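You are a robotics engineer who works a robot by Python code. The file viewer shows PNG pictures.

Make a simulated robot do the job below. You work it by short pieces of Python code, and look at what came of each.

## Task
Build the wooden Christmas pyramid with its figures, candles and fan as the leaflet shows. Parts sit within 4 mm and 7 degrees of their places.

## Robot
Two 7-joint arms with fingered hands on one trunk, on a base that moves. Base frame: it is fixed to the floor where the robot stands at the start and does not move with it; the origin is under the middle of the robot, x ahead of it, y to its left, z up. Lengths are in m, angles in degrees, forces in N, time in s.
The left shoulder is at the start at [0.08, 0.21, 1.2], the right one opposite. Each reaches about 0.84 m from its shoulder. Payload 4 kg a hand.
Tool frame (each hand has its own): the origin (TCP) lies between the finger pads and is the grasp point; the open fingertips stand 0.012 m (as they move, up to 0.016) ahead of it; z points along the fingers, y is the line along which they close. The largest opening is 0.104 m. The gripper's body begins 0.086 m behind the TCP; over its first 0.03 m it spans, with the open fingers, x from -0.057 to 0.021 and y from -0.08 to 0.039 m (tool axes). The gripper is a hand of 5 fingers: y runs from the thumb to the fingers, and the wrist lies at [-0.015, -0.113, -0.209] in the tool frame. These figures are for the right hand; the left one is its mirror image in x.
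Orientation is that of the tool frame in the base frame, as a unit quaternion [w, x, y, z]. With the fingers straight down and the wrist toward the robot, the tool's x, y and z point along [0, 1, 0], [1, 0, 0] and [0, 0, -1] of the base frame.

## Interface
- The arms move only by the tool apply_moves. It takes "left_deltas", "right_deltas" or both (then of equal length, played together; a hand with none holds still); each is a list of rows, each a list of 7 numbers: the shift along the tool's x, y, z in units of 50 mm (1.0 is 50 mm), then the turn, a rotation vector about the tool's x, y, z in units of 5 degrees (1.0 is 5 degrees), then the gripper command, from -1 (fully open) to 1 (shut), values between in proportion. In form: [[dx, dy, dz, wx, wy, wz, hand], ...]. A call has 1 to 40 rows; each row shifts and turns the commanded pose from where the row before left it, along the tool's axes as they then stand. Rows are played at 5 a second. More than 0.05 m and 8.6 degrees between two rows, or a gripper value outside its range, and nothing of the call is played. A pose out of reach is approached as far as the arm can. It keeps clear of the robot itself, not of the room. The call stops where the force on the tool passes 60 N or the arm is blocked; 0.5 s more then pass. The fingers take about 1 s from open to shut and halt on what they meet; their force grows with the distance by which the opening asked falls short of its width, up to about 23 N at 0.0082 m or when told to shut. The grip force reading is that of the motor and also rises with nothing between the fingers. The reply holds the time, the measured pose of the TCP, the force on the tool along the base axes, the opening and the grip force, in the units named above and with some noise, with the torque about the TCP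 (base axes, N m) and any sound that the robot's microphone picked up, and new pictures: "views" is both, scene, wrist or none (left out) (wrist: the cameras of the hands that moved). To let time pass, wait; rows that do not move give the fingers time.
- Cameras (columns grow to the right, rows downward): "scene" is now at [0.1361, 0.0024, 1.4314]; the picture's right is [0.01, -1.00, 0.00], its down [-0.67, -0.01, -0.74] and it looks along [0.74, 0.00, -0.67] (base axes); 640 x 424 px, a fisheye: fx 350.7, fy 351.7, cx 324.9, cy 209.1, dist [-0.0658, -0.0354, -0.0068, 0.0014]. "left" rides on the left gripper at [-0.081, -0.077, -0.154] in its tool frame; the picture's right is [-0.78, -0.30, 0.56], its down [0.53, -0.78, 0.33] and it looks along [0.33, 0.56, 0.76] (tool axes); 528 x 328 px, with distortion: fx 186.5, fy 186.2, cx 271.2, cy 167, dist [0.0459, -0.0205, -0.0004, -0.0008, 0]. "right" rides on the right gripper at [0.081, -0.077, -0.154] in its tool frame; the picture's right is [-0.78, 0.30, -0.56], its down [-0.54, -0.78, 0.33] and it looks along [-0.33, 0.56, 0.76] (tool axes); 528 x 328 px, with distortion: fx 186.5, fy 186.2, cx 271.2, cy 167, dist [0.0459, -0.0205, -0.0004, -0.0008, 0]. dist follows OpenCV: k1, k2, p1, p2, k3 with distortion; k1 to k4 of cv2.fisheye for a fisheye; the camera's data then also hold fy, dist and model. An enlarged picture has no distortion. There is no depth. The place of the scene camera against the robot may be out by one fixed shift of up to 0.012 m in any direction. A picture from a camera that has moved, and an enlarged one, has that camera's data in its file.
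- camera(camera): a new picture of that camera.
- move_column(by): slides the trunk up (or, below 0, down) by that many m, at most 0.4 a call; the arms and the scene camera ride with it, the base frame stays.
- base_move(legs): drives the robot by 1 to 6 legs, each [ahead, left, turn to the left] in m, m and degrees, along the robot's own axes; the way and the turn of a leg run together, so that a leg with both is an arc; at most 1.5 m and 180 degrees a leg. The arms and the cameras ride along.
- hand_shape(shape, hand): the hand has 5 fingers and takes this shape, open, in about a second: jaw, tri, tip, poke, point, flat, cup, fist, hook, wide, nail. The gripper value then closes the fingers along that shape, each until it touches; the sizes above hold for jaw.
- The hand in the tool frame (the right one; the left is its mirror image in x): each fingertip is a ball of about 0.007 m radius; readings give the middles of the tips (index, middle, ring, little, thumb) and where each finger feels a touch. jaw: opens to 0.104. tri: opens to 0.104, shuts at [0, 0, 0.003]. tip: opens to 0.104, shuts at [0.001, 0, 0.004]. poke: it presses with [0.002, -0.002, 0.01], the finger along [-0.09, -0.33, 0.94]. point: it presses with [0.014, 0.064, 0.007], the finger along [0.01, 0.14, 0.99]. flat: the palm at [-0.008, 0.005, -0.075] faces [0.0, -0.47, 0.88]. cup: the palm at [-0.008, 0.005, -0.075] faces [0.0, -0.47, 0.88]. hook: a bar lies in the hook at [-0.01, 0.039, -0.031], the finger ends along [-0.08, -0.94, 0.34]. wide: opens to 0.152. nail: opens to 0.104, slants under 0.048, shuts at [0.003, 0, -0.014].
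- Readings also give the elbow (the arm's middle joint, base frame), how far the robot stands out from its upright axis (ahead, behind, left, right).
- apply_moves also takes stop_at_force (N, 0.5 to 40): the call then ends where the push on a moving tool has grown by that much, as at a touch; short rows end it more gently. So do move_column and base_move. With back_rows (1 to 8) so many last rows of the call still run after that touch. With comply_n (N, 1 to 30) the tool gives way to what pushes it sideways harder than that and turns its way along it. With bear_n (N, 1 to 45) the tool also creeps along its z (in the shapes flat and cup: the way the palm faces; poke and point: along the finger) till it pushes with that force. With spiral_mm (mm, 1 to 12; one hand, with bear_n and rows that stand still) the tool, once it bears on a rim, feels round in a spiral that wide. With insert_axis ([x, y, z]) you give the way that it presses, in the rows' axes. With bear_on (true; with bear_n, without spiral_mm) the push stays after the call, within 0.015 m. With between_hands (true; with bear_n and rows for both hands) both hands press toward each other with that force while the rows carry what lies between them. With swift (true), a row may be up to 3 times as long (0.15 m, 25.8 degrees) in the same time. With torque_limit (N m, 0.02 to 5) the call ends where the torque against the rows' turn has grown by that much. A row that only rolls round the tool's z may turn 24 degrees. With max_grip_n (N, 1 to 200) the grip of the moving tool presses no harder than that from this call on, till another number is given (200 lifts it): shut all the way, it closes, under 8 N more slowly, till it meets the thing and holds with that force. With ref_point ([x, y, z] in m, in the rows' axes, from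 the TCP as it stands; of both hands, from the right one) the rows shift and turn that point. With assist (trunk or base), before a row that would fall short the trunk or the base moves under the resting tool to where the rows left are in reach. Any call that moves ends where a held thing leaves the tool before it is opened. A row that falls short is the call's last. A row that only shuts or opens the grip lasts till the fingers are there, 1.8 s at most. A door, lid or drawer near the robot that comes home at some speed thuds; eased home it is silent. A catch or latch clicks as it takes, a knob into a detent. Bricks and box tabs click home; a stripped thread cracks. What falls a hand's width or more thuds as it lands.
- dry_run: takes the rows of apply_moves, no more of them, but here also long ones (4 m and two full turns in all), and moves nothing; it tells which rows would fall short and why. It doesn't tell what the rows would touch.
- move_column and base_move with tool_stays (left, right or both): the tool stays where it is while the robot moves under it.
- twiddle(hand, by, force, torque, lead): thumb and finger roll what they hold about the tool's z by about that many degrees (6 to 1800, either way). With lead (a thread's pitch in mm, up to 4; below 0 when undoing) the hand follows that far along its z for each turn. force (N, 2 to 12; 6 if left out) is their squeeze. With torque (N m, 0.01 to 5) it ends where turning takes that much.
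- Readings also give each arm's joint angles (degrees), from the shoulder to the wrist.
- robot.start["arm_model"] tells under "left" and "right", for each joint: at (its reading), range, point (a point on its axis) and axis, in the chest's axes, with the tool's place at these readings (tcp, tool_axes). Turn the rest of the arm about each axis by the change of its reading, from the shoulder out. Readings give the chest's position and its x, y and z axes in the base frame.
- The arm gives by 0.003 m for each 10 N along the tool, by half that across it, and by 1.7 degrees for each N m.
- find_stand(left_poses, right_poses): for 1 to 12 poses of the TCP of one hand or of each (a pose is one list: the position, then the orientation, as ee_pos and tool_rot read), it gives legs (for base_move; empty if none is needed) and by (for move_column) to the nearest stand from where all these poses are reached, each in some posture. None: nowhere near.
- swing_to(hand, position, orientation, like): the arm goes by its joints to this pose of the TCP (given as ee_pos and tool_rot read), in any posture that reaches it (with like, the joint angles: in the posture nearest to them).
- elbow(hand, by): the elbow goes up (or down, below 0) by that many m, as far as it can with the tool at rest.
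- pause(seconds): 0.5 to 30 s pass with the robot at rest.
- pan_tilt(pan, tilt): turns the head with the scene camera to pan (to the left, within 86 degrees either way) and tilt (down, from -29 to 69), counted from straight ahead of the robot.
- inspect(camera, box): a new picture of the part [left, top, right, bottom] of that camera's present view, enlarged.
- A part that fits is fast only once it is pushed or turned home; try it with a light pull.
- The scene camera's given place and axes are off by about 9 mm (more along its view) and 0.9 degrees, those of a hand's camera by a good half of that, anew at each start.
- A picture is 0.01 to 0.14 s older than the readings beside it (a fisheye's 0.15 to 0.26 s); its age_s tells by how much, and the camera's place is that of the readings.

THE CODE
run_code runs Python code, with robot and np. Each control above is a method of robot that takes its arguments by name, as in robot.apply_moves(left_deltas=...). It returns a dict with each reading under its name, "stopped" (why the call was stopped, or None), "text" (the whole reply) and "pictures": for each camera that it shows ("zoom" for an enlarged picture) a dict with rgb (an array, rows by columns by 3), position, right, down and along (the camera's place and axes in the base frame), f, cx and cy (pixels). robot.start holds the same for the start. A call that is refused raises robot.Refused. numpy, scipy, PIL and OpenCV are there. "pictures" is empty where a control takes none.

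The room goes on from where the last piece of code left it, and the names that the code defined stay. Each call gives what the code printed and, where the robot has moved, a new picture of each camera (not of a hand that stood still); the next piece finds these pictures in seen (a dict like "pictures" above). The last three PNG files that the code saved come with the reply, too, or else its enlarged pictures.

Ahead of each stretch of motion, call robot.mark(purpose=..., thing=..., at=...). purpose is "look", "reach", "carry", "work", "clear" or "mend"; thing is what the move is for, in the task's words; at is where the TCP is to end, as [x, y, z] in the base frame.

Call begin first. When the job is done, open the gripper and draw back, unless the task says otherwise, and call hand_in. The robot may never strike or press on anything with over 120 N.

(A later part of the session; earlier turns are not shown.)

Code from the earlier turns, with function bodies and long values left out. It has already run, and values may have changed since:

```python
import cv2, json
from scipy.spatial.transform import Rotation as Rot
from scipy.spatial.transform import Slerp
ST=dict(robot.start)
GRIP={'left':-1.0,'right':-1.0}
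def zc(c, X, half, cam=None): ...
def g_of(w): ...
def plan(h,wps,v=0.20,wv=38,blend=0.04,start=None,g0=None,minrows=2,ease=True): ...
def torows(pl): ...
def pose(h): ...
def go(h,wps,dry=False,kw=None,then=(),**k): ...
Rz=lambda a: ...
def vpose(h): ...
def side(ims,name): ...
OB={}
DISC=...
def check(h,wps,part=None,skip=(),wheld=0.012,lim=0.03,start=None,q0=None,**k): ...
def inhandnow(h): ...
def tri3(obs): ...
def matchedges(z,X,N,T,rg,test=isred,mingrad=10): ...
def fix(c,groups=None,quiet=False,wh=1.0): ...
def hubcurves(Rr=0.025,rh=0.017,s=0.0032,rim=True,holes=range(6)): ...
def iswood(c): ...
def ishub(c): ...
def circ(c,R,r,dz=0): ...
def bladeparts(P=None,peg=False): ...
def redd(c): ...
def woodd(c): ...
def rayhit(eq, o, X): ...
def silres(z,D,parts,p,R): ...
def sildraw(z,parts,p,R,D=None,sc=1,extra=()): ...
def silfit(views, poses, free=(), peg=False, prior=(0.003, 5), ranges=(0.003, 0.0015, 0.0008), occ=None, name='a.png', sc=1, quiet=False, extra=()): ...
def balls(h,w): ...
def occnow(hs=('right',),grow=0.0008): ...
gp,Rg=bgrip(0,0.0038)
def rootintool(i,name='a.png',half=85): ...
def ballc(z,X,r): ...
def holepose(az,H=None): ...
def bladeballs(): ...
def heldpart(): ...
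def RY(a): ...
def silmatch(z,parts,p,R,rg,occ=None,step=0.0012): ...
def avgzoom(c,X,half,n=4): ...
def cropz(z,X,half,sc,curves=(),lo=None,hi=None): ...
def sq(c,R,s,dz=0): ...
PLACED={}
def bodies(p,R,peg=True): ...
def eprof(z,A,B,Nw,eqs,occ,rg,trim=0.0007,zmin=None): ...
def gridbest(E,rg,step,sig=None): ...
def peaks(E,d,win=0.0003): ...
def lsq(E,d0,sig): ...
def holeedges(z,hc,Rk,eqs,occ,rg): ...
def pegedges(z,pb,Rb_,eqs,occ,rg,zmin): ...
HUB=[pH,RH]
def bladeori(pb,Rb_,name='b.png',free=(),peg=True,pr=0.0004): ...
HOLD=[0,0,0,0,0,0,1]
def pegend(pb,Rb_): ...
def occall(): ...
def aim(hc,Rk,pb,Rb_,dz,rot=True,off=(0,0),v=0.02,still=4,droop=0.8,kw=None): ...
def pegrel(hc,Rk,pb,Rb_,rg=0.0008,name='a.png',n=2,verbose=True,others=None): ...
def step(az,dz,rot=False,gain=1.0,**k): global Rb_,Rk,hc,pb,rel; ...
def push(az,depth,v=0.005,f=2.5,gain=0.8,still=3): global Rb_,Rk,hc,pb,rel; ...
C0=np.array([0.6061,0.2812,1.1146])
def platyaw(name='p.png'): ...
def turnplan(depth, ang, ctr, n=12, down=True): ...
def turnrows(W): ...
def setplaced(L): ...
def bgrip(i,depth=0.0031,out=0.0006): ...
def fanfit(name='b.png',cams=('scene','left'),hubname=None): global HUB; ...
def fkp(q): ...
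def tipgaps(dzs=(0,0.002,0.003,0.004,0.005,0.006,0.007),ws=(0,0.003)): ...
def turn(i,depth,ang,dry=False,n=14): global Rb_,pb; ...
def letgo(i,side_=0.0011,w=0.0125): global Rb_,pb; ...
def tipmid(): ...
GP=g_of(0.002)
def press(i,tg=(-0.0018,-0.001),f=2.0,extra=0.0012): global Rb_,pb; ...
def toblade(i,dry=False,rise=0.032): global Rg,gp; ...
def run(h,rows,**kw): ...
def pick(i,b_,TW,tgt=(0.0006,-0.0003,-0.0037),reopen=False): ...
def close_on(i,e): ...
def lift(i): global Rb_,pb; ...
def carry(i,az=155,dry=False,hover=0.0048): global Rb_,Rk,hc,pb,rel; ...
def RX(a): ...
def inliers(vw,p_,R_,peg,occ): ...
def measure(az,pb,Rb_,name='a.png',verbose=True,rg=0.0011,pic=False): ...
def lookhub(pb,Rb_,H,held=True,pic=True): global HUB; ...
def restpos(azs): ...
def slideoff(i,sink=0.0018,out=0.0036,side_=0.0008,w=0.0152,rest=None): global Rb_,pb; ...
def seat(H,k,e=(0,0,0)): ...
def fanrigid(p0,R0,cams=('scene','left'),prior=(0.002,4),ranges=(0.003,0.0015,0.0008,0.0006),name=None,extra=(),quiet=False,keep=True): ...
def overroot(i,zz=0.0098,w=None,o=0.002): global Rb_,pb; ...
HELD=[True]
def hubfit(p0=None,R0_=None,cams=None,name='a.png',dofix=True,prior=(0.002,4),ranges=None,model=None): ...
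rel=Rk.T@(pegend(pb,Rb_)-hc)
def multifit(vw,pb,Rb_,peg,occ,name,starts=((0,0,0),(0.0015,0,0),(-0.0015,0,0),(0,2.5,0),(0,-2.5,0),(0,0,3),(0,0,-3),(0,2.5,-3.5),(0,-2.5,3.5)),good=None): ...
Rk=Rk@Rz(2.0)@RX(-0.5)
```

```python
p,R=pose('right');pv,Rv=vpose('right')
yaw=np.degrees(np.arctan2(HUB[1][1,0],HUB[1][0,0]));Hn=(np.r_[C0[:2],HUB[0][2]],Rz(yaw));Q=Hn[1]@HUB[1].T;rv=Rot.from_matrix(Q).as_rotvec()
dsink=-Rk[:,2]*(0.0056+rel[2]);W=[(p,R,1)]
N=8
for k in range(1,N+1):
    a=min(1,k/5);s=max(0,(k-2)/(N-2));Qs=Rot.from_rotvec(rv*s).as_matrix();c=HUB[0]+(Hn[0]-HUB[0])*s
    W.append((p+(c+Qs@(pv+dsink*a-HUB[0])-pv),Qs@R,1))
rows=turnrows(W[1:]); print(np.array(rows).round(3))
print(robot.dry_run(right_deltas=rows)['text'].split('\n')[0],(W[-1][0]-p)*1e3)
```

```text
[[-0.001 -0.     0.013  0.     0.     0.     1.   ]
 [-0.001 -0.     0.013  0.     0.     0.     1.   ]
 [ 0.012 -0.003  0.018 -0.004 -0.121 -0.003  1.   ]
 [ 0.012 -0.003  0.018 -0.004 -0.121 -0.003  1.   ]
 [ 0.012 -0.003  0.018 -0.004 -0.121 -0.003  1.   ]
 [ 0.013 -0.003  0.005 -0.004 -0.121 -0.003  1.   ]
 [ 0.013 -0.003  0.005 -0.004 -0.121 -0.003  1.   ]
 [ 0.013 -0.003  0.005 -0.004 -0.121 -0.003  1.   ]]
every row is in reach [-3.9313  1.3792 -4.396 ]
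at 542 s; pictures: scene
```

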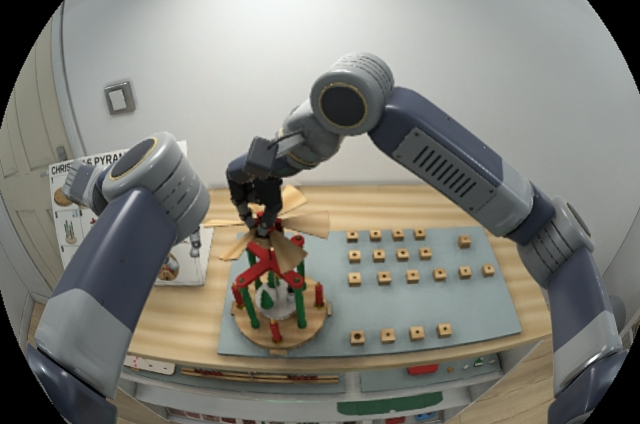

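```python
robot.mark(purpose='work',thing='blade 6 and hub',at=[round(float(x),4) for x in W[-1][0]])
r=run('right',rows+[HOLD]*3,stop_at_force=3);print(r['stopped'])
if not r['stopped']:
    mv=lambda p_,R_:(Hn[0]+Q@(p_-HUB[0]),Q@R_);setplaced([mv(*v) for v in PLACED.values()]);H0=list(Hn)
else:H0=list(HUB)
fix('right',quiet=True);pb,Rb_=lookhub(*inhandnow('right'),H0);tipgaps()
```

```text
>> left_mean force: [-0.44, 0.16, -0.4]
  >> right_mean force: [0.17, 0.05, -0.29]
right est [0.5887 0.2898 1.1298] meas-pred mm [0.7 0.1 0.4] deg [ 0.   0.  -0.1] F [0.8, 1.1, 0.1] T [-0.03, 0.01, 0.0] w 0.0093 gf 12.7 q [  9  83 -64  87  73 -77  15] t 544.2
  touch [[0.0006, 0.0046, 0.0032], None, None, None, [-0.0002, -0.005, 0.0015]] tips [[0.0012, 0.0109, 0.0034], [-0.0078, -0.0033, -0.0584], [-0.0004, -0.0096, 0.0015]]
None
fan p [0.6069 0.2815 1.1145] tilt [ 2.5 -1.6] yaw -27.3 sd [0.12 0.13 0.11] [0.15 0.17 0.18] rolls [0.5 0.3 0.2 0.  0. ]
  inl [('s0', 61, 62), ('l0', 63, 66), ('s1', 14, 17), ('l1', 72, 78), ('s2', 7, 24), ('l2', 67, 71), ('s3', 48, 51), ('l3', 0, 1), ('s4', 61, 61), ('l4', 26, 26)]
blade 0 [0.591  0.2895 1.1326] az/droop/roll [152.7   1.4  -0.3] sd [0.18 0.21 0.23] [0.4 0.3 0.3]
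  inl [(60, 60), (62, 62), (65, 68)] {}
root foot in hole frame mm [0.69 0.07 4.82] yaw/droop/roll [-0.   4.4 -0. ]
tips in blade frame [[1.9, -11.5, -4.3], [1.4, 9.1, -2.9]]
0 index [ 2.1 11.9 -0.4] gap [[-0.0, -0.1, -0.2, -0.2, -0.3, -0.3, -0.4], [-1.7, -1.8, -1.8, -1.9, -1.9, -2.0, -2.0]]
4 thumb [ -0.1 -12.6   1. ] gap [[0.8, 0.6, 0.6, 0.5, 0.5, 0.4, 0.4], [-0.5, -0.7, -0.8, -0.8, -0.9, -0.9, -0.9]]
at 544 s; pictures: scene, right, c.png, b.png
```

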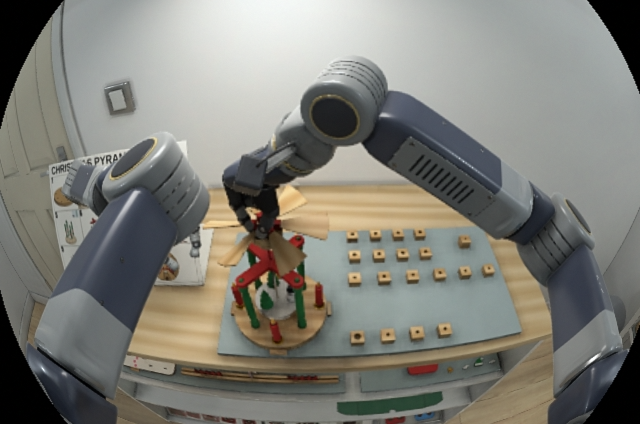

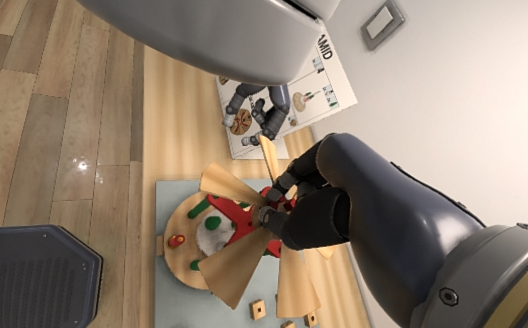

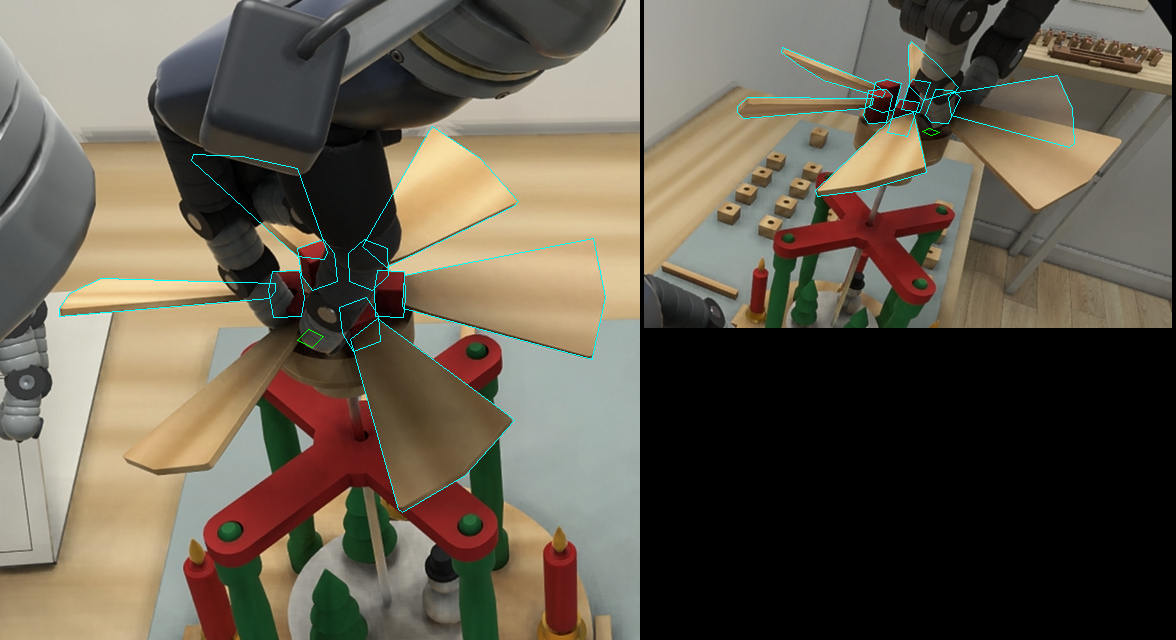

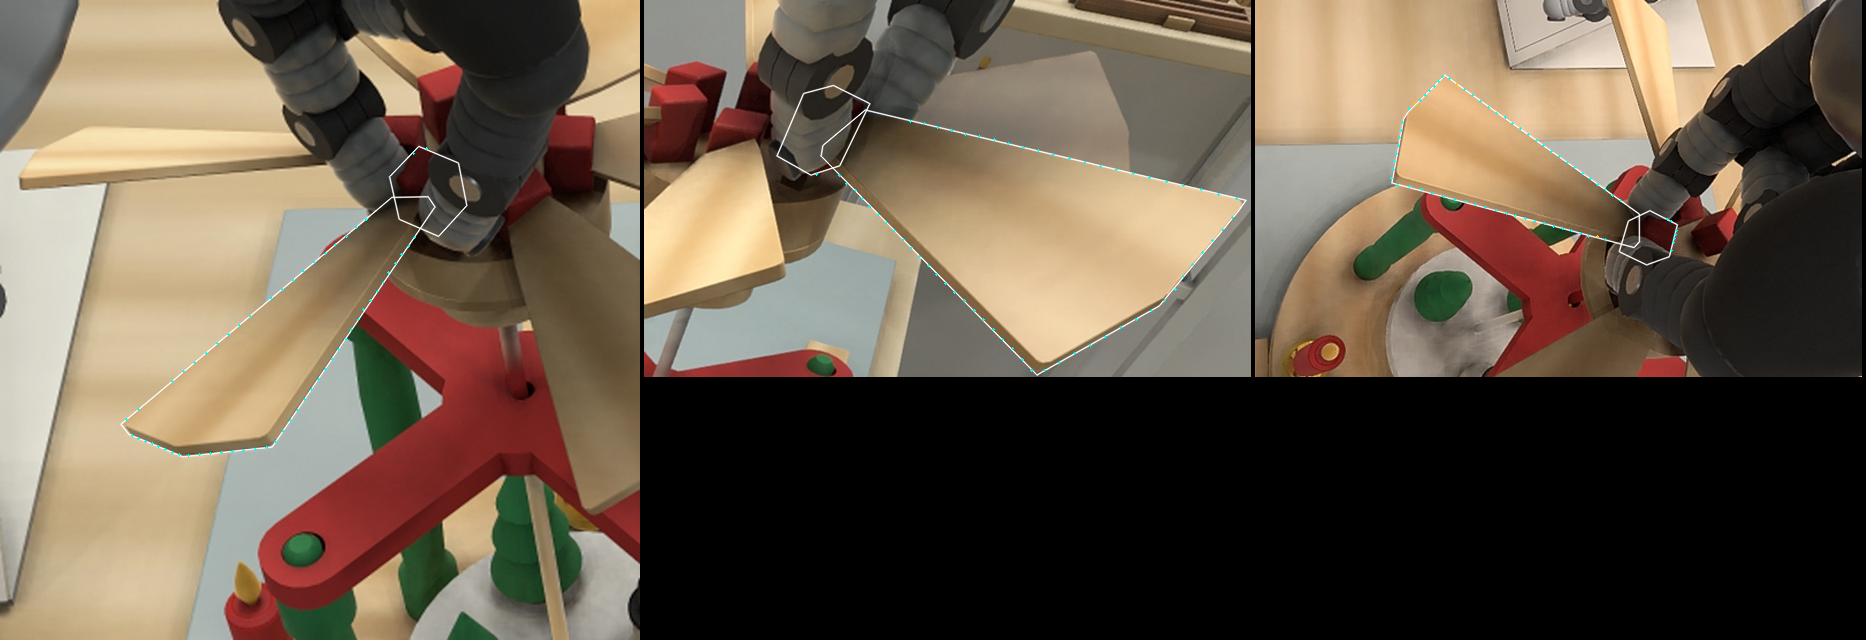

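```python
HELD[0]=False
r=slideoff(5,sink=0.0017,out=0.0051,side_=0.0,w=0.0160,rest=HUB[0].copy())
```

```text
to rest [0. 0. 0.]
  >> left_mean force: [-0.1, -0.32, -0.14]
  >> right_mean force: [-0.03, 0.03, 0.02]
right est [0.5844 0.2918 1.1285] meas-pred mm [ 0.8 -1.   0.1] deg [ 0.1  0.  -0.1] F [-0.4, -0.1, -0.8] T [0.0, 0.01, 0.02] w 0.0187 gf 0.0 q [  9  83 -64  88  72 -77  16] t 546.3
touch None [[0.0007, 0.0147, 0.0041], [0.0002, -0.0158, 0.0019]]
fan p [0.6061 0.2792 1.1144] tilt [ 0.8 -2.8] yaw -28.5 sd [0.14 0.12 0.11] [0.16 0.17 0.18] rolls [-0.3 -0.3  0.2  0.4  0.1]
  inl [('s0', 43, 59), ('l0', 43, 56), ('s1', 5, 5), ('l1', 74, 81), ('s2', 13, 27), ('l2', 69, 71), ('s3', 62, 62), ('l3', 0, 1), ('s4', 61, 61), ('l4', 10, 22)]
blade 0 [0.5907 0.2867 1.131 ] az/droop/roll [151.3   2.   -0.5] sd [0.17 0.2  0.26] [0.4 0.3 0.3]
  inl [(27, 39), (59, 59), (77, 78)] {}
root foot in hole frame mm [-0.15  0.47  3.68] yaw/droop/roll [0.  4.  1.6]
fan p [0.6061 0.2791 1.1144] tilt [ 0.7 -2.8] yaw -28.5 sd [0.13 0.12 0.11] [0.16 0.17 0.18] rolls [-0.3 -0.3  0.2  0.5  0.2]
  inl [('s0', 43, 61), ('l0', 44, 56), ('s1', 5, 5), ('l1', 70, 82), ('s2', 14, 27), ('l2', 69, 71), ('s3', 62, 62), ('l3', 0, 1), ('s4', 61, 61), ('l4', 11, 23)]
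 blade 1 az 91.1 foot in hole mm [0.3 0.1 0.9] yaw/droop/roll [-0.3  2.6 -0.3]
 blade 2 az 32.0 foot in hole mm [ 0.4 -0.   0.9] yaw/droop/roll [0.4 2.6 0.1]
 blade 3 az 331.8 foot in hole mm [0.2 0.5 1. ] yaw/droop/roll [0.2 2.5 0.2]
 blade 4 az 271.2 foot in hole mm [ 0.5 -0.1  0.9] yaw/droop/roll [-0.2  2.3  0.9]
 blade 5 az 211.5 foot in hole mm [ 0.4 -0.1  1.4] yaw/droop/roll [0.2 3.  0.4]
tips in blade frame [[8.0, -16.9, -5.1], [8.4, 13.6, -3.5]]
0 index [ 9.2 13.5 -2.9] gap [[2.6]]
4 thumb [  6.9 -15.3  -0.9] gap [[3.5]]
at 546 s; pictures: scene, right, c.png, b.png
```

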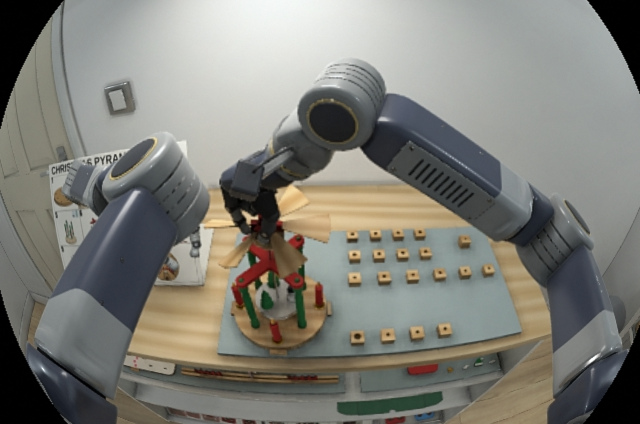

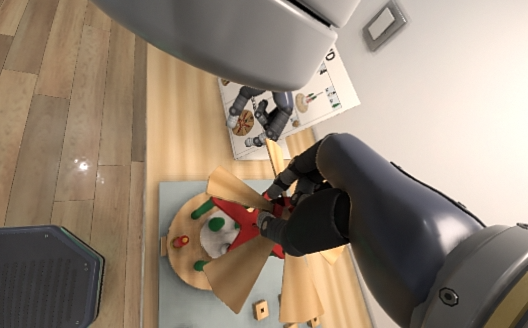

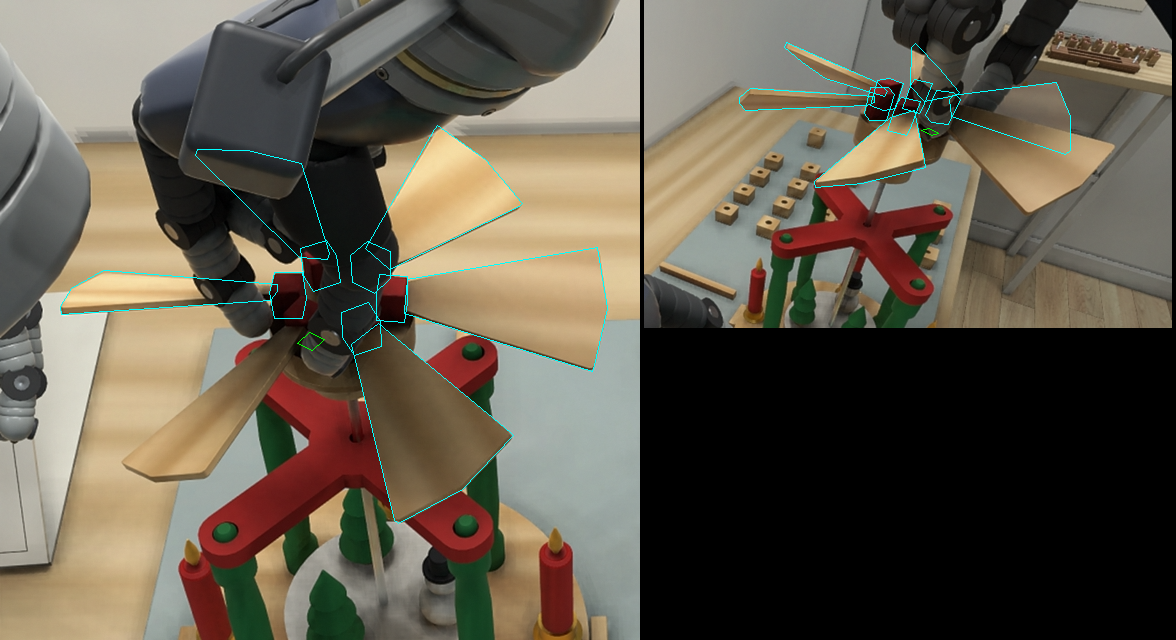

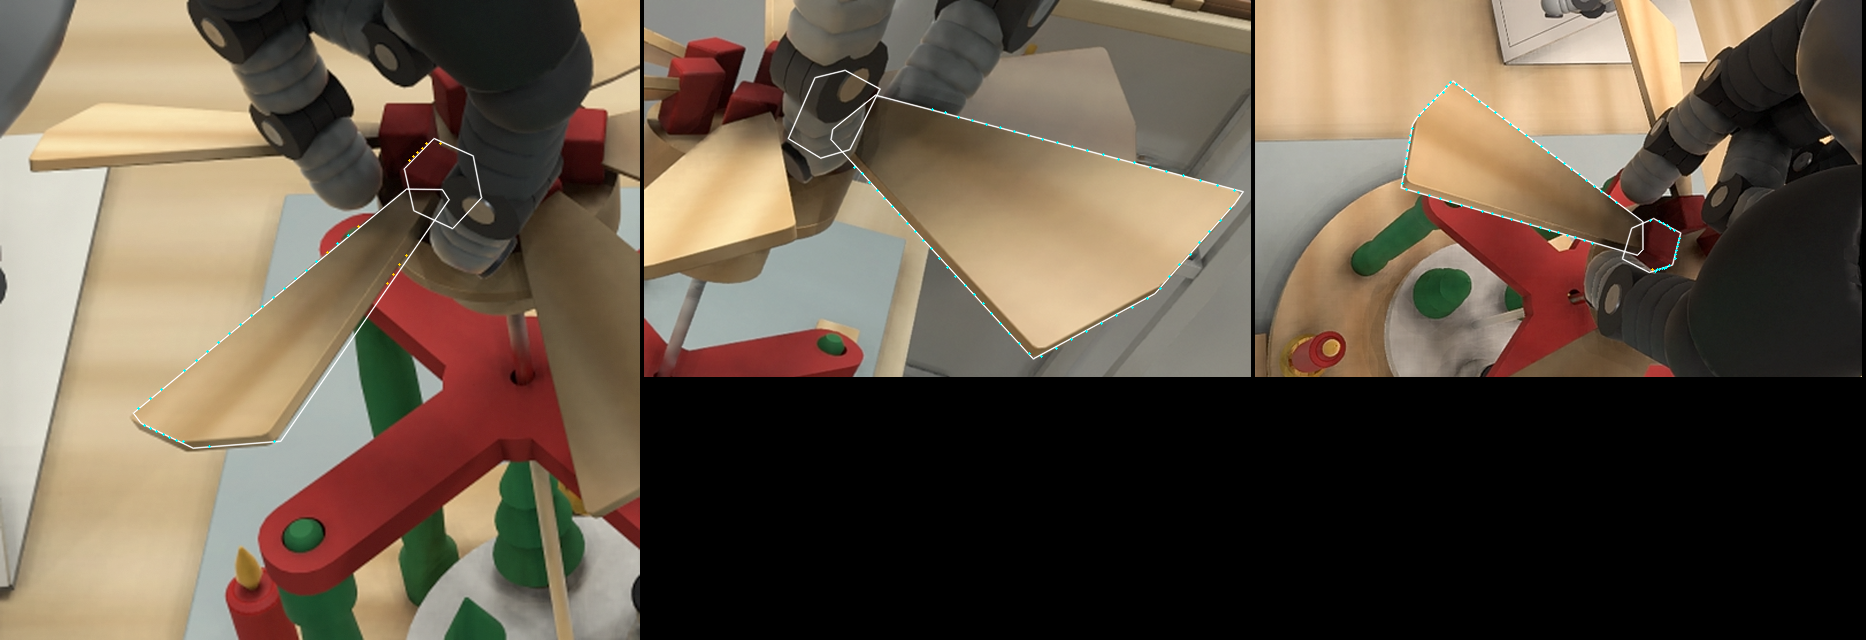

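```python
def overroot(i,zz=0.0098,w=None,o=(0.002,0)):
    global pb,Rb_
    p,R=pose('right');pv,Rv=vpose('right');m=pv+Rv@np.array([0.003,0.0035,0.0040]);tg=pb+Rb_@[-0.0015,-0.001,zz];d=tg-m;g0=GRIP['right'] if w is None else g_of(w);e=np.r_[(Rb_@[o[0],o[1],0])[:2],0]
    robot.mark(purpose='work',thing=f'blade {i+1}',at=[round(float(x),4) for x in p+d-[0,0,0.006]])
    wps=[(p+e+[0,0,0.0012],None,g0,0.012),(p+e+[0,0,d[2]*0.7],None,g0),(p+e*0.5+d*[0.3,0.3,1]+[0,0,0.002],None,g0),(p+d+[0,0,0.001],None,GP)]
    r=go('right',wps,v=0.03,blend=0.002,then=[[0,0,0,0,0,0,GP]]*3)
    pb,Rb_=lookhub(pb,Rb_,HUB,held=False);pv,Rv=vpose('right');print('tips',((pv+np.array(ST['right_fingertips'])[[0,4]]@Rv.T-pb)@Rb_*1e3).round(1).tolist())
r=overroot(5,zz=0.0102,o=(-0.0005,0.0012))
```

```text
>> left_mean force: [0.01, 0.11, -0.01]
  >> right_mean force: [-0.31, 0.01, -0.17]
right est [0.5922 0.2819 1.1448] meas-pred mm [ 0.  -0.1 -0.5] deg [-0.1 -0.   0. ] F [-0.5, -0.3, 0.2] T [0.01, -0.04, -0.01] w 0.0 gf 11.8 q [ 10  85 -63  86  75 -79  14] t 548.9
fan p [0.6064 0.2785 1.1144] tilt [ 1.1 -2.9] yaw -28.5 sd [0.1  0.11 0.08] [0.13 0.15 0.15] rolls [ 0.5  0.3  0.3  0.5 -0.2]
  inl [('s0', 69, 69), ('l0', 77, 83), ('s1', 3, 4), ('l1', 76, 80), ('s2', 31, 33), ('l2', 69, 70), ('s3', 64, 67), ('l3', 28, 28), ('s4', 74, 75), ('l4', 43, 45)]
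blade 0 [0.5906 0.287  1.1312] az/droop/roll [151.2   2.2  -0.1] sd [0.15 0.14 0.21] [0.4 0.3 0.2]
  inl [(78, 78), (70, 76), (71, 78)] {}
root foot in hole frame mm [ 0.66 -0.12  3.73] yaw/droop/roll [-0.1  4.5  1.9]
tips [[-3.3, -1.2, 10.7], [-6.3, 8.3, 11.5]]
at 549 s; pictures: scene, right, c.png, b.png
```

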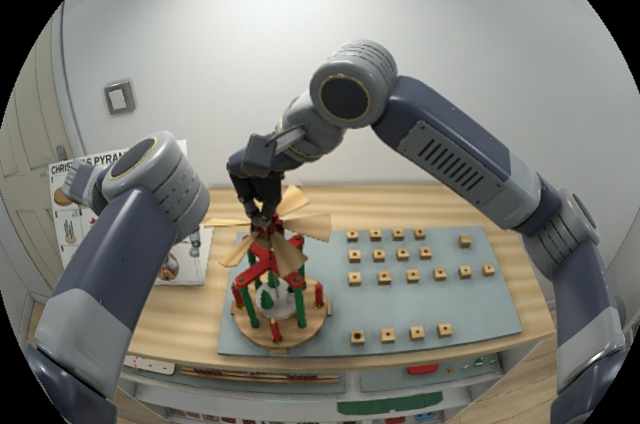

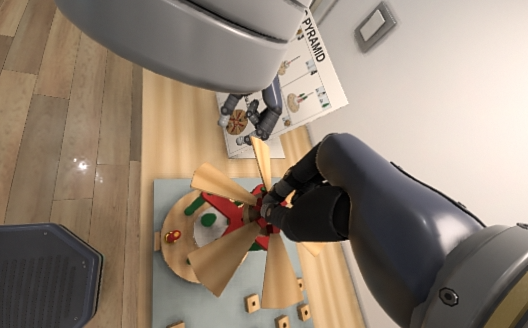

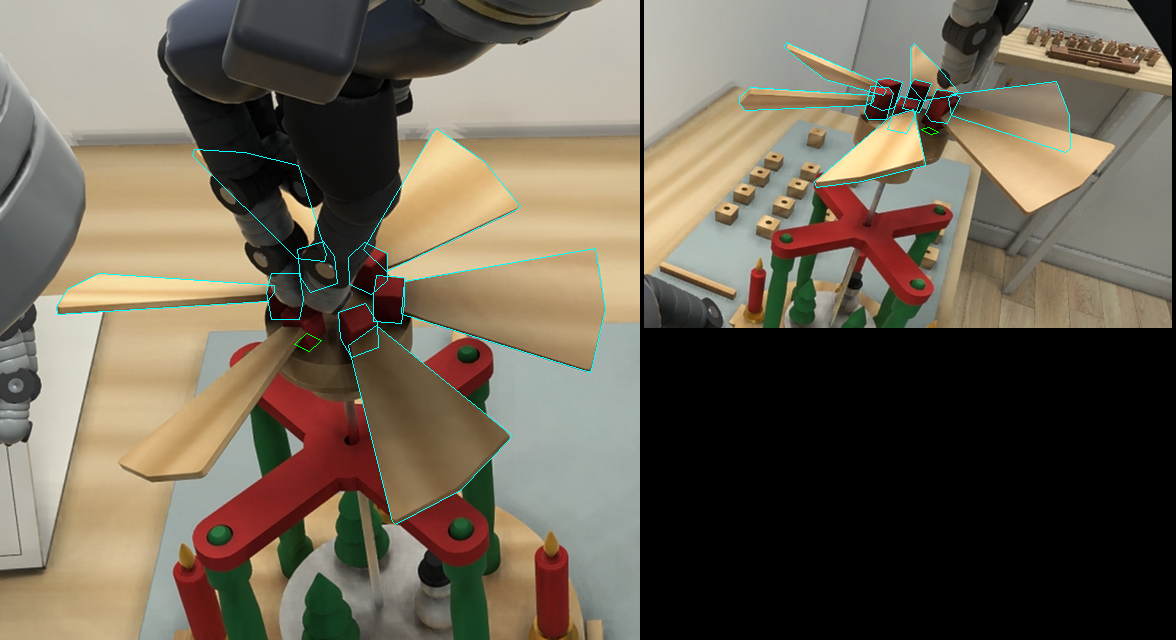

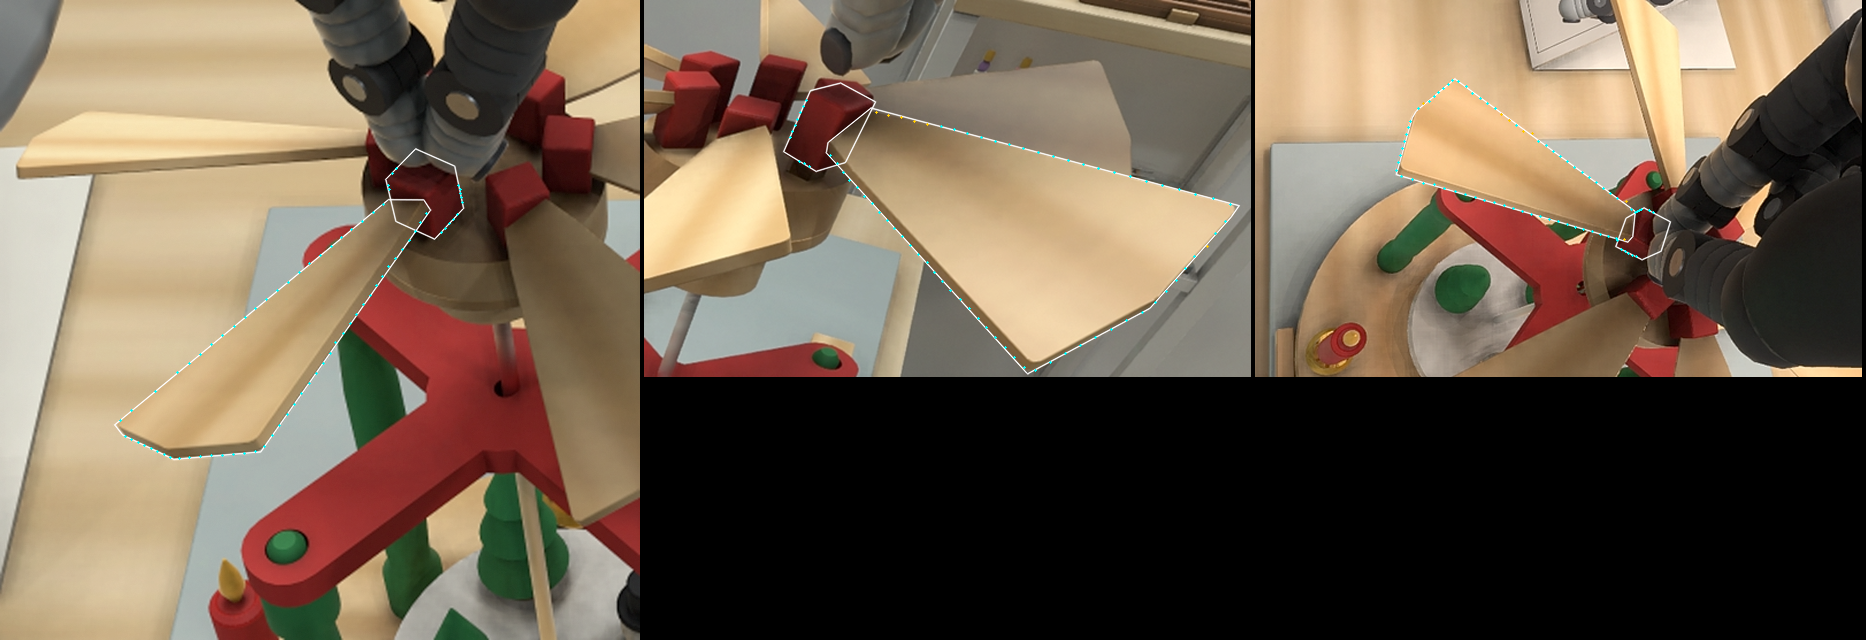

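```python
r=press(5,tg=(-0.0010,-0.0025),extra=0.0015)
```

```text
tips [[-3.3, -1.2, 10.7], [-6.3, 8.3, 11.5]]
proud 3.1 [-1.3507  2.1882 -2.9667] [-0.2275  0.8845 -8.4524]
  >> left_mean force: [0.25, 0.11, 0.46]
  >> right_mean force: [-0.05, 0.12, 1.57]
right est [0.5921 0.283  1.1369] meas-pred mm [0.3 0.5 1.2] deg [ 0.  0. -0.] F [0.1, 0.1, 1.1] T [-0.03, -0.01, 0.03] w 0.0 gf 11.6 q [ 10  84 -63  86  74 -78  14] t 551.0
None
fan p [0.6057 0.2799 1.1148] tilt [-1.6  0.3] yaw -28.8 sd [0.12 0.13 0.11] [0.16 0.17 0.17] rolls [0.6 0.3 0.1 0.4 0.2]
  inl [('s0', 50, 59), ('l0', 70, 81), ('s1', 3, 6), ('l1', 77, 81), ('s2', 23, 23), ('l2', 30, 59), ('s3', 63, 65), ('l3', 0, 0), ('s4', 52, 66), ('l4', 28, 31)]
blade 0 [0.5903 0.2883 1.1268] az/droop/roll [151.1   2.1   0.3] sd [0.17 0.18 0.23] [0.4 0.3 0.3]
  inl [(63, 66), (60, 61), (65, 73)] {}
root foot in hole frame mm [0.08 0.06 0.1 ] yaw/droop/roll [-0.1  0.6  0.8]
at 551 s; pictures: scene, right, c.png, b.png
```

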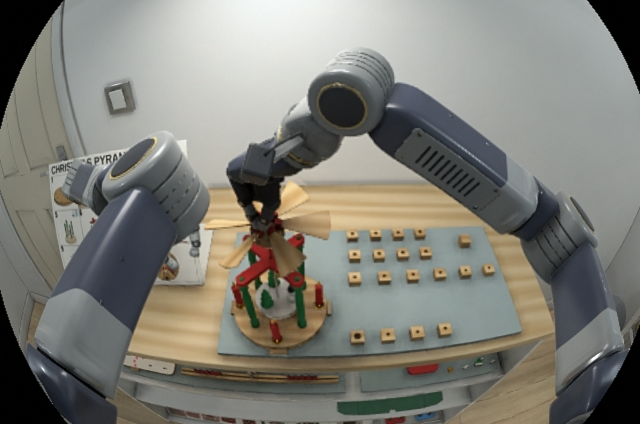

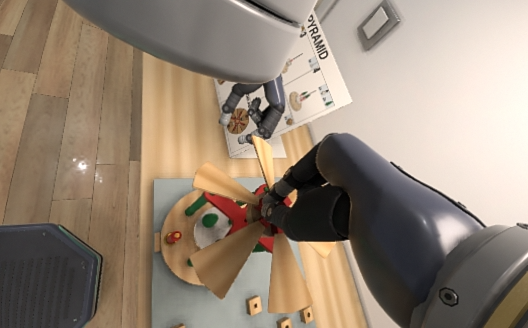

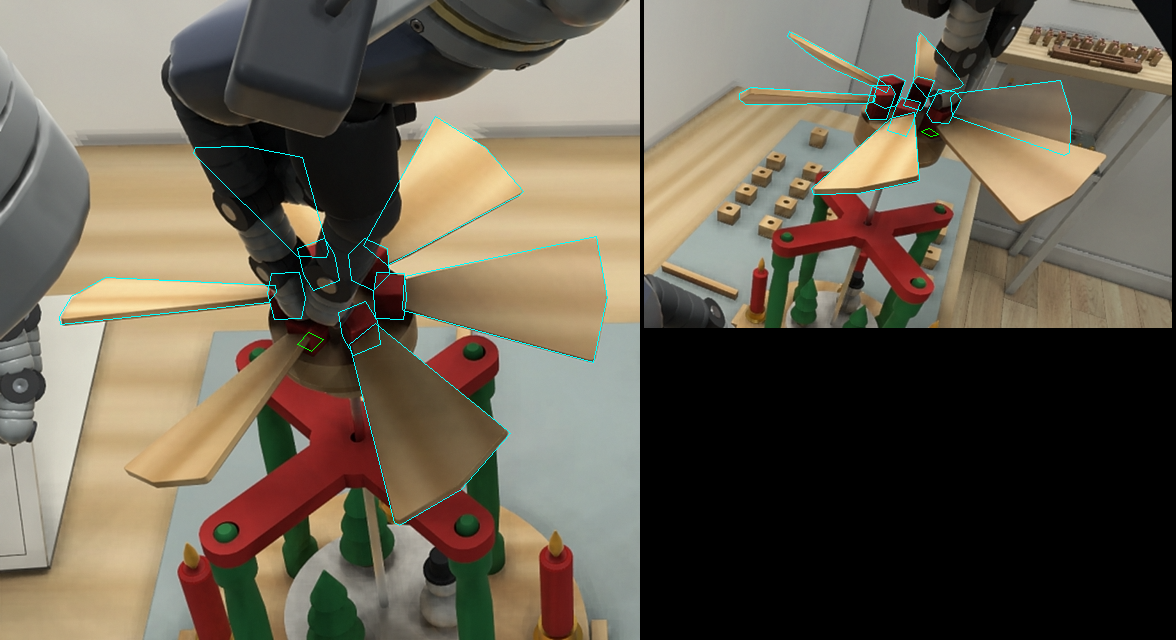

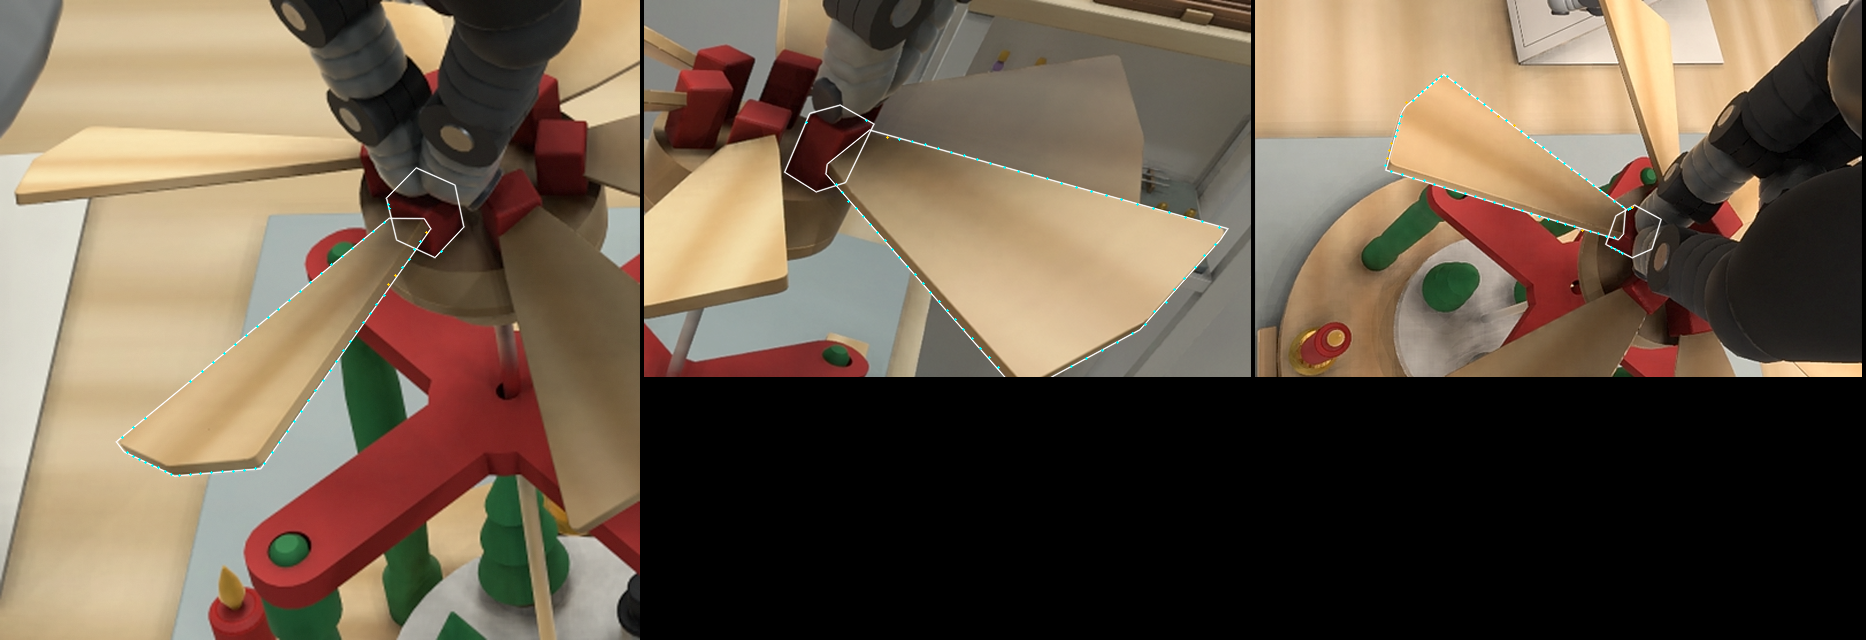

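```python
setplaced(list(PLACED.values())+[(pb,Rb_@RY(1.8))])
p,R=pose('right');g0=GRIP['right'];sl=Slerp([0,1],Rot.from_matrix([R,Rg]))
endR=np.array([0.57,0.02,1.13])
wpsR=[(p+[0,0,0.004],None,g0,0.01),(p+[0,0,0.04],None,g0,0.08),(np.array([0.595,0.16,1.18]),sl([0.6]).as_matrix()[0],g_of(0.04)),(endR,Rg,-1)]
check('right',wpsR,v=0.2,blend=0.03,lim=0.05)
print(robot.dry_run(right_deltas=torows(plan('right',wpsR,v=0.2,blend=0.03)))['text'].split('\n')[0])
print(np.array(torows(plan('right',wpsR,v=0.2,blend=0.03))).round(2))
```

```text
clear mm (row,ball): {'fan4r': (-1, 1, 16), 'fan0r': (1, 1, 0), 'fan4h': (3, 1, 16), 'fan4m': (3, 1, 16), 'fan5r': (3, 1, 0), 'fan0h': (3, 1, 0), 'fan4l': (4, 1, 16), 'fan0m': (6, 1, 0), 'fan5l': (8, 1, 0), 'fan5m': (8, 1, 0), 'fan5h': (9, 1, 16), 'fan0l': (10, 1, 0), 'hub': (11, 1, 16), 'fan3r': (12, 1, 16), 'fan1r': (13, 1, 0), 'fan3l': (16, 1, 16), 'fan1h': (16, 1, 1), 'fan3m': (18, 1, 16), 'fan3h': (20, 1, 16), 'fan1m': (20, 1, 0), 'fan2r': (22, 1, 0), 'fan1l': (23, 1, 0), 'rod': (29, 1, 0), 'fan2h': (29, 1, 0), 'fan2m': (30, 1, 0), 'fan2l': (31, 1, 16)} q end [  43.   74.  -51.   87.  101. -104.  -47.]
every row is in reach
[[ 0.    0.   -0.02  0.    0.    0.    0.96]
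 [ 0.    0.   -0.04  0.    0.    0.    0.96]
 [ 0.01  0.   -0.12  0.    0.    0.    0.96]
 [ 0.01  0.01 -0.29  0.    0.    0.    0.96]
 [-0.03 -0.06 -0.23  0.    0.    0.    0.96]
 [-0.31 -0.5  -0.15  0.07 -0.07 -1.09  0.76]
 [-0.33 -0.66 -0.05  0.08 -0.07 -1.21  0.54]
 [-0.25 -0.69 -0.03  0.08 -0.07 -1.21  0.32]
 [-0.11 -0.71  0.11  0.06 -0.05 -0.89  0.06]
 [ 0.01 -0.7   0.23  0.04 -0.04 -0.66 -0.25]
 [ 0.06 -0.7   0.24  0.04 -0.04 -0.66 -0.55]
 [ 0.1  -0.69  0.24  0.04 -0.04 -0.66 -0.85]
 [ 0.07 -0.34  0.12  0.02 -0.02 -0.33 -1.  ]]
at 551 s; pictures: scene
```

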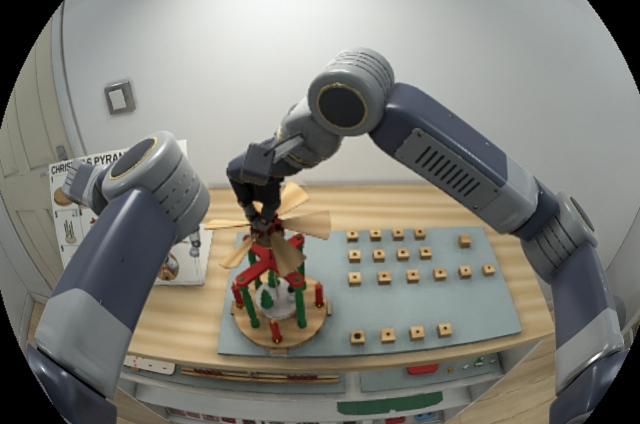

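```python
robot.mark(purpose='clear',thing='fan',at=[float(x) for x in endR])
r=go('right',wpsR,v=0.2,blend=0.03,then=[[0,0,0,0,0,0,-1]]*3);print(r['stopped'])
for c in('scene','left'):fix(c,quiet=True)
H=fanrigid(*HUB,keep=False,prior=(0.003,5),ranges=(0.007,0.004,0.002,0.001,0.0006));H=fanrigid(*H,name='a.png')
fanfit(name=None)
```

```text
>> left_mean force: [0.15, 0.19, 0.1]
  >> right_mean force: [-0.21, 0.05, -0.21]
right est [0.5702 0.0205 1.1312] meas-pred mm [0.3 0.6 1.7] deg [0.  0.2 0.1] F [0.3, 0.6, 0.7] T [-0.02, -0.02, 0.03] w 0.0931 gf 0.2 q [  45   76  -53   88  103 -102  -47] t 555.1
None
fan p [0.6036 0.2807 1.1145] tilt [-2.9 -1.1] yaw -28.8 sd [0.07 0.07 0.06] [0.12 0.11 0.12] rolls [ 0.3  0.4  0.4  0.3 -0.   0.3]
  inl [('s0', 88, 92), ('l0', 74, 77), ('s1', 95, 96), ('l1', 81, 81), ('s2', 88, 91), ('l2', 75, 76), ('s3', 64, 76), ('l3', 66, 66), ('s4', 77, 88), ('l4', 53, 54), ('s5', 89, 90), ('l5', 73, 77)]
fan p [0.6036 0.2806 1.1145] tilt [-2.9 -1.1] yaw -28.8 sd [0.07 0.07 0.06] [0.12 0.11 0.12] rolls [ 0.3  0.4  0.4  0.4 -0.   0.3]
  inl [('s0', 88, 92), ('l0', 74, 77), ('s1', 94, 95), ('l1', 80, 80), ('s2', 88, 90), ('l2', 78, 79), ('s3', 65, 72), ('l3', 66, 66), ('s4', 79, 88), ('l4', 56, 56), ('s5', 88, 90), ('l5', 70, 75)]
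fan p [0.6036 0.2806 1.1145] tilt [-2.9 -1.1] yaw -28.8 sd [0.07 0.07 0.06] [0.12 0.11 0.12] rolls [ 0.3  0.4  0.4  0.3 -0.   0.3]
  inl [('s0', 88, 92), ('l0', 74, 77), ('s1', 94, 95), ('l1', 81, 81), ('s2', 88, 90), ('l2', 78, 79), ('s3', 65, 72), ('l3', 66, 66), ('s4', 80, 88), ('l4', 55, 55), ('s5', 88, 90), ('l5', 73, 79)]
 blade 1 az 91.0 foot in hole mm [0.3 0.1 0.9] yaw/droop/roll [-0.2  2.7  0.4]
 blade 2 az 31.3 foot in hole mm [0.4 0.  0.8] yaw/droop/roll [0.1 2.5 0.4]
 blade 3 az 331.2 foot in hole mm [0.3 0.1 0.8] yaw/droop/roll [-0.1  2.6  0.4]
 blade 4 az 271.3 foot in hole mm [0.2 0.1 0.9] yaw/droop/roll [-0.1  2.5  0.5]
 blade 5 az 211.3 foot in hole mm [0.4 0.1 0.9] yaw/droop/roll [-0.   2.5  0.2]
 blade 6 az 151.1 foot in hole mm [0.4 0.1 0.8] yaw/droop/roll [-0.   2.6  0.4]
at 575 s; pictures: scene, right, a.png
```

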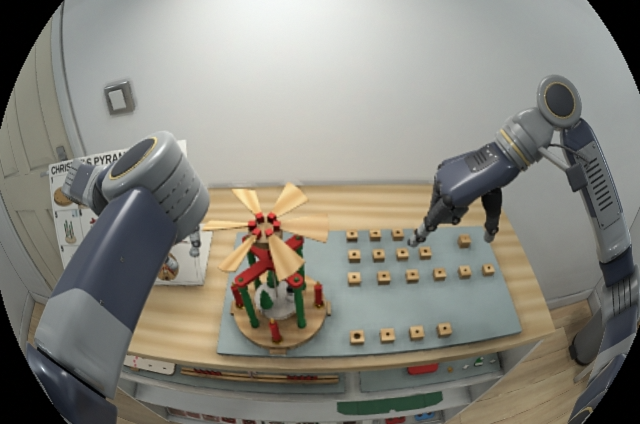

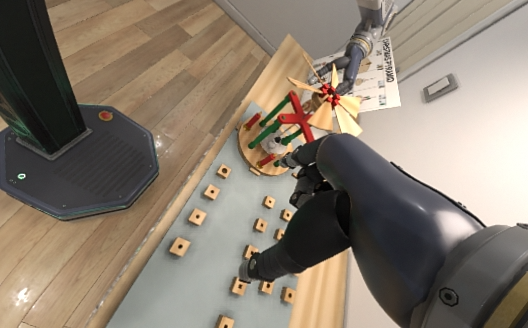

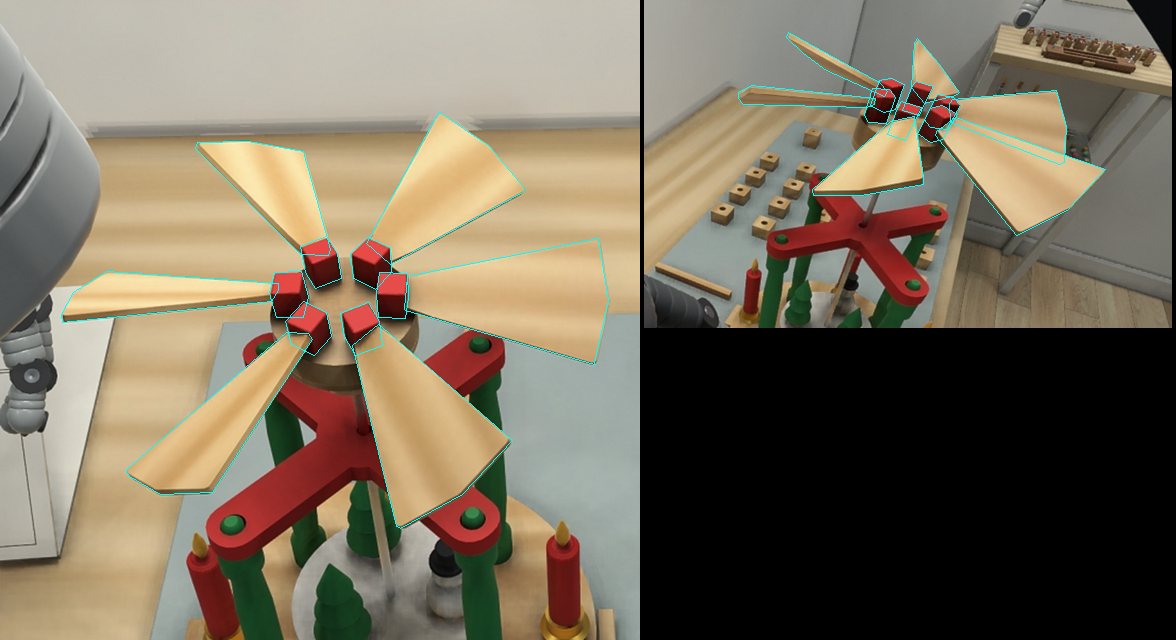

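```python
u8=lambda z:np.clip(z['rgb'],0,255).astype(np.uint8)
Cc=np.array([0.606,0.2813,0.96])
side([u8(zc('scene',Cc,62)),u8(zc('scene',[0.606,0.2813,0.93],40))],'a.png')
zl=zc('left',Cc+[0,0,0.02],130);zr=zc('right',Cc+[0,0,0.03],90)
side([cv2.resize(u8(z),None,fx=1.7,fy=1.7,interpolation=cv2.INTER_CUBIC) for z in(zl,zr) if z is not None],'b.png')
try:print(platyaw())
except Exception as e:print(e)
print({k:v for k,v in OB.items() if not k.startswith('fan')});print(DISC)
```

```text
None
{'rod': (array([0.6058, 0.2815, 0.94  ]), array([0.6058, 0.2815, 1.098 ]), 0.003), 'Pbr': (array([0.6503, 0.2418, 0.9102]), array([0.6503, 0.2418, 1.0452]), 0.008), 'Pfl': (array([0.5611, 0.3218, 0.9103]), array([0.5611, 0.3218, 1.0453]), 0.008), 'fig0': (array([0.6314, 0.2846, 0.9483]), array([0.6314, 0.2846, 0.9583]), 0.012), 'figt0': (array([0.6314, 0.2846, 0.9603]), array([0.6314, 0.2846, 0.9843]), 0.007), 'fig1': (array([0.5897, 0.3015, 0.9483]), array([0.5897, 0.3015, 0.9583]), 0.012), 'figt1': (array([0.5897, 0.3015, 0.9603]), array([0.5897, 0.3015, 0.9843]), 0.007), 'fig2': (array([0.596 , 0.2569, 0.9483]), array([0.596 , 0.2569, 0.9583]), 0.012), 'figt2': (array([0.596 , 0.2569, 0.9603]), array([0.596 , 0.2569, 0.9843]), 0.007), 'Pbl': (array([0.6456, 0.3264, 0.9103]), array([0.6456, 0.3264, 1.0453]), 0.008), 'Pfr': (array([0.5657, 0.2373, 0.9102]), array([0.5657, 0.2373, 1.0452]), 0.008), 'arm0': (array([0.6503, 0.2418, 1.044 ]), array([0.5611, 0.3218, 1.044 ]), 0.0105), 'arm1': (array([0.6456, 0.3264, 1.044 ]), array([0.5657, 0.2373, 1.044 ]), 0.0105), 'Cr': (array([0.6096, 0.2081, 0.9102]), array([0.6096, 0.2081, 0.9802]), 0.0075), 'Cl': (array([0.6017, 0.3556, 0.9103]), array([0.6017, 0.3556, 0.9803]), 0.0075), 'Cf': (array([0.532 , 0.2777, 0.9102]), array([0.532 , 0.2777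, 0.9802]), 0.0075), 'Cb': (array([0.6794, 0.2859, 0.9103]), array([0.6794, 0.2859, 0.9803]), 0.0075)}
{'base': (array([0.6057, 0.2819, 0.9102]), 0.09, 0.88, 0.9103), 'platter': (array([0.6057, 0.2819, 0.9102]), 0.044, 0.925, 0.9403), 'blades': (array([0.645, 0.   , 0.   ]), 0.0, 0.88, 0.9), 'hub': (array([0.6036, 0.2806, 1.1145]), 0.025, 1.0846, 1.1146)}
at 579 s; pictures: a.png, b.png, p.png
```

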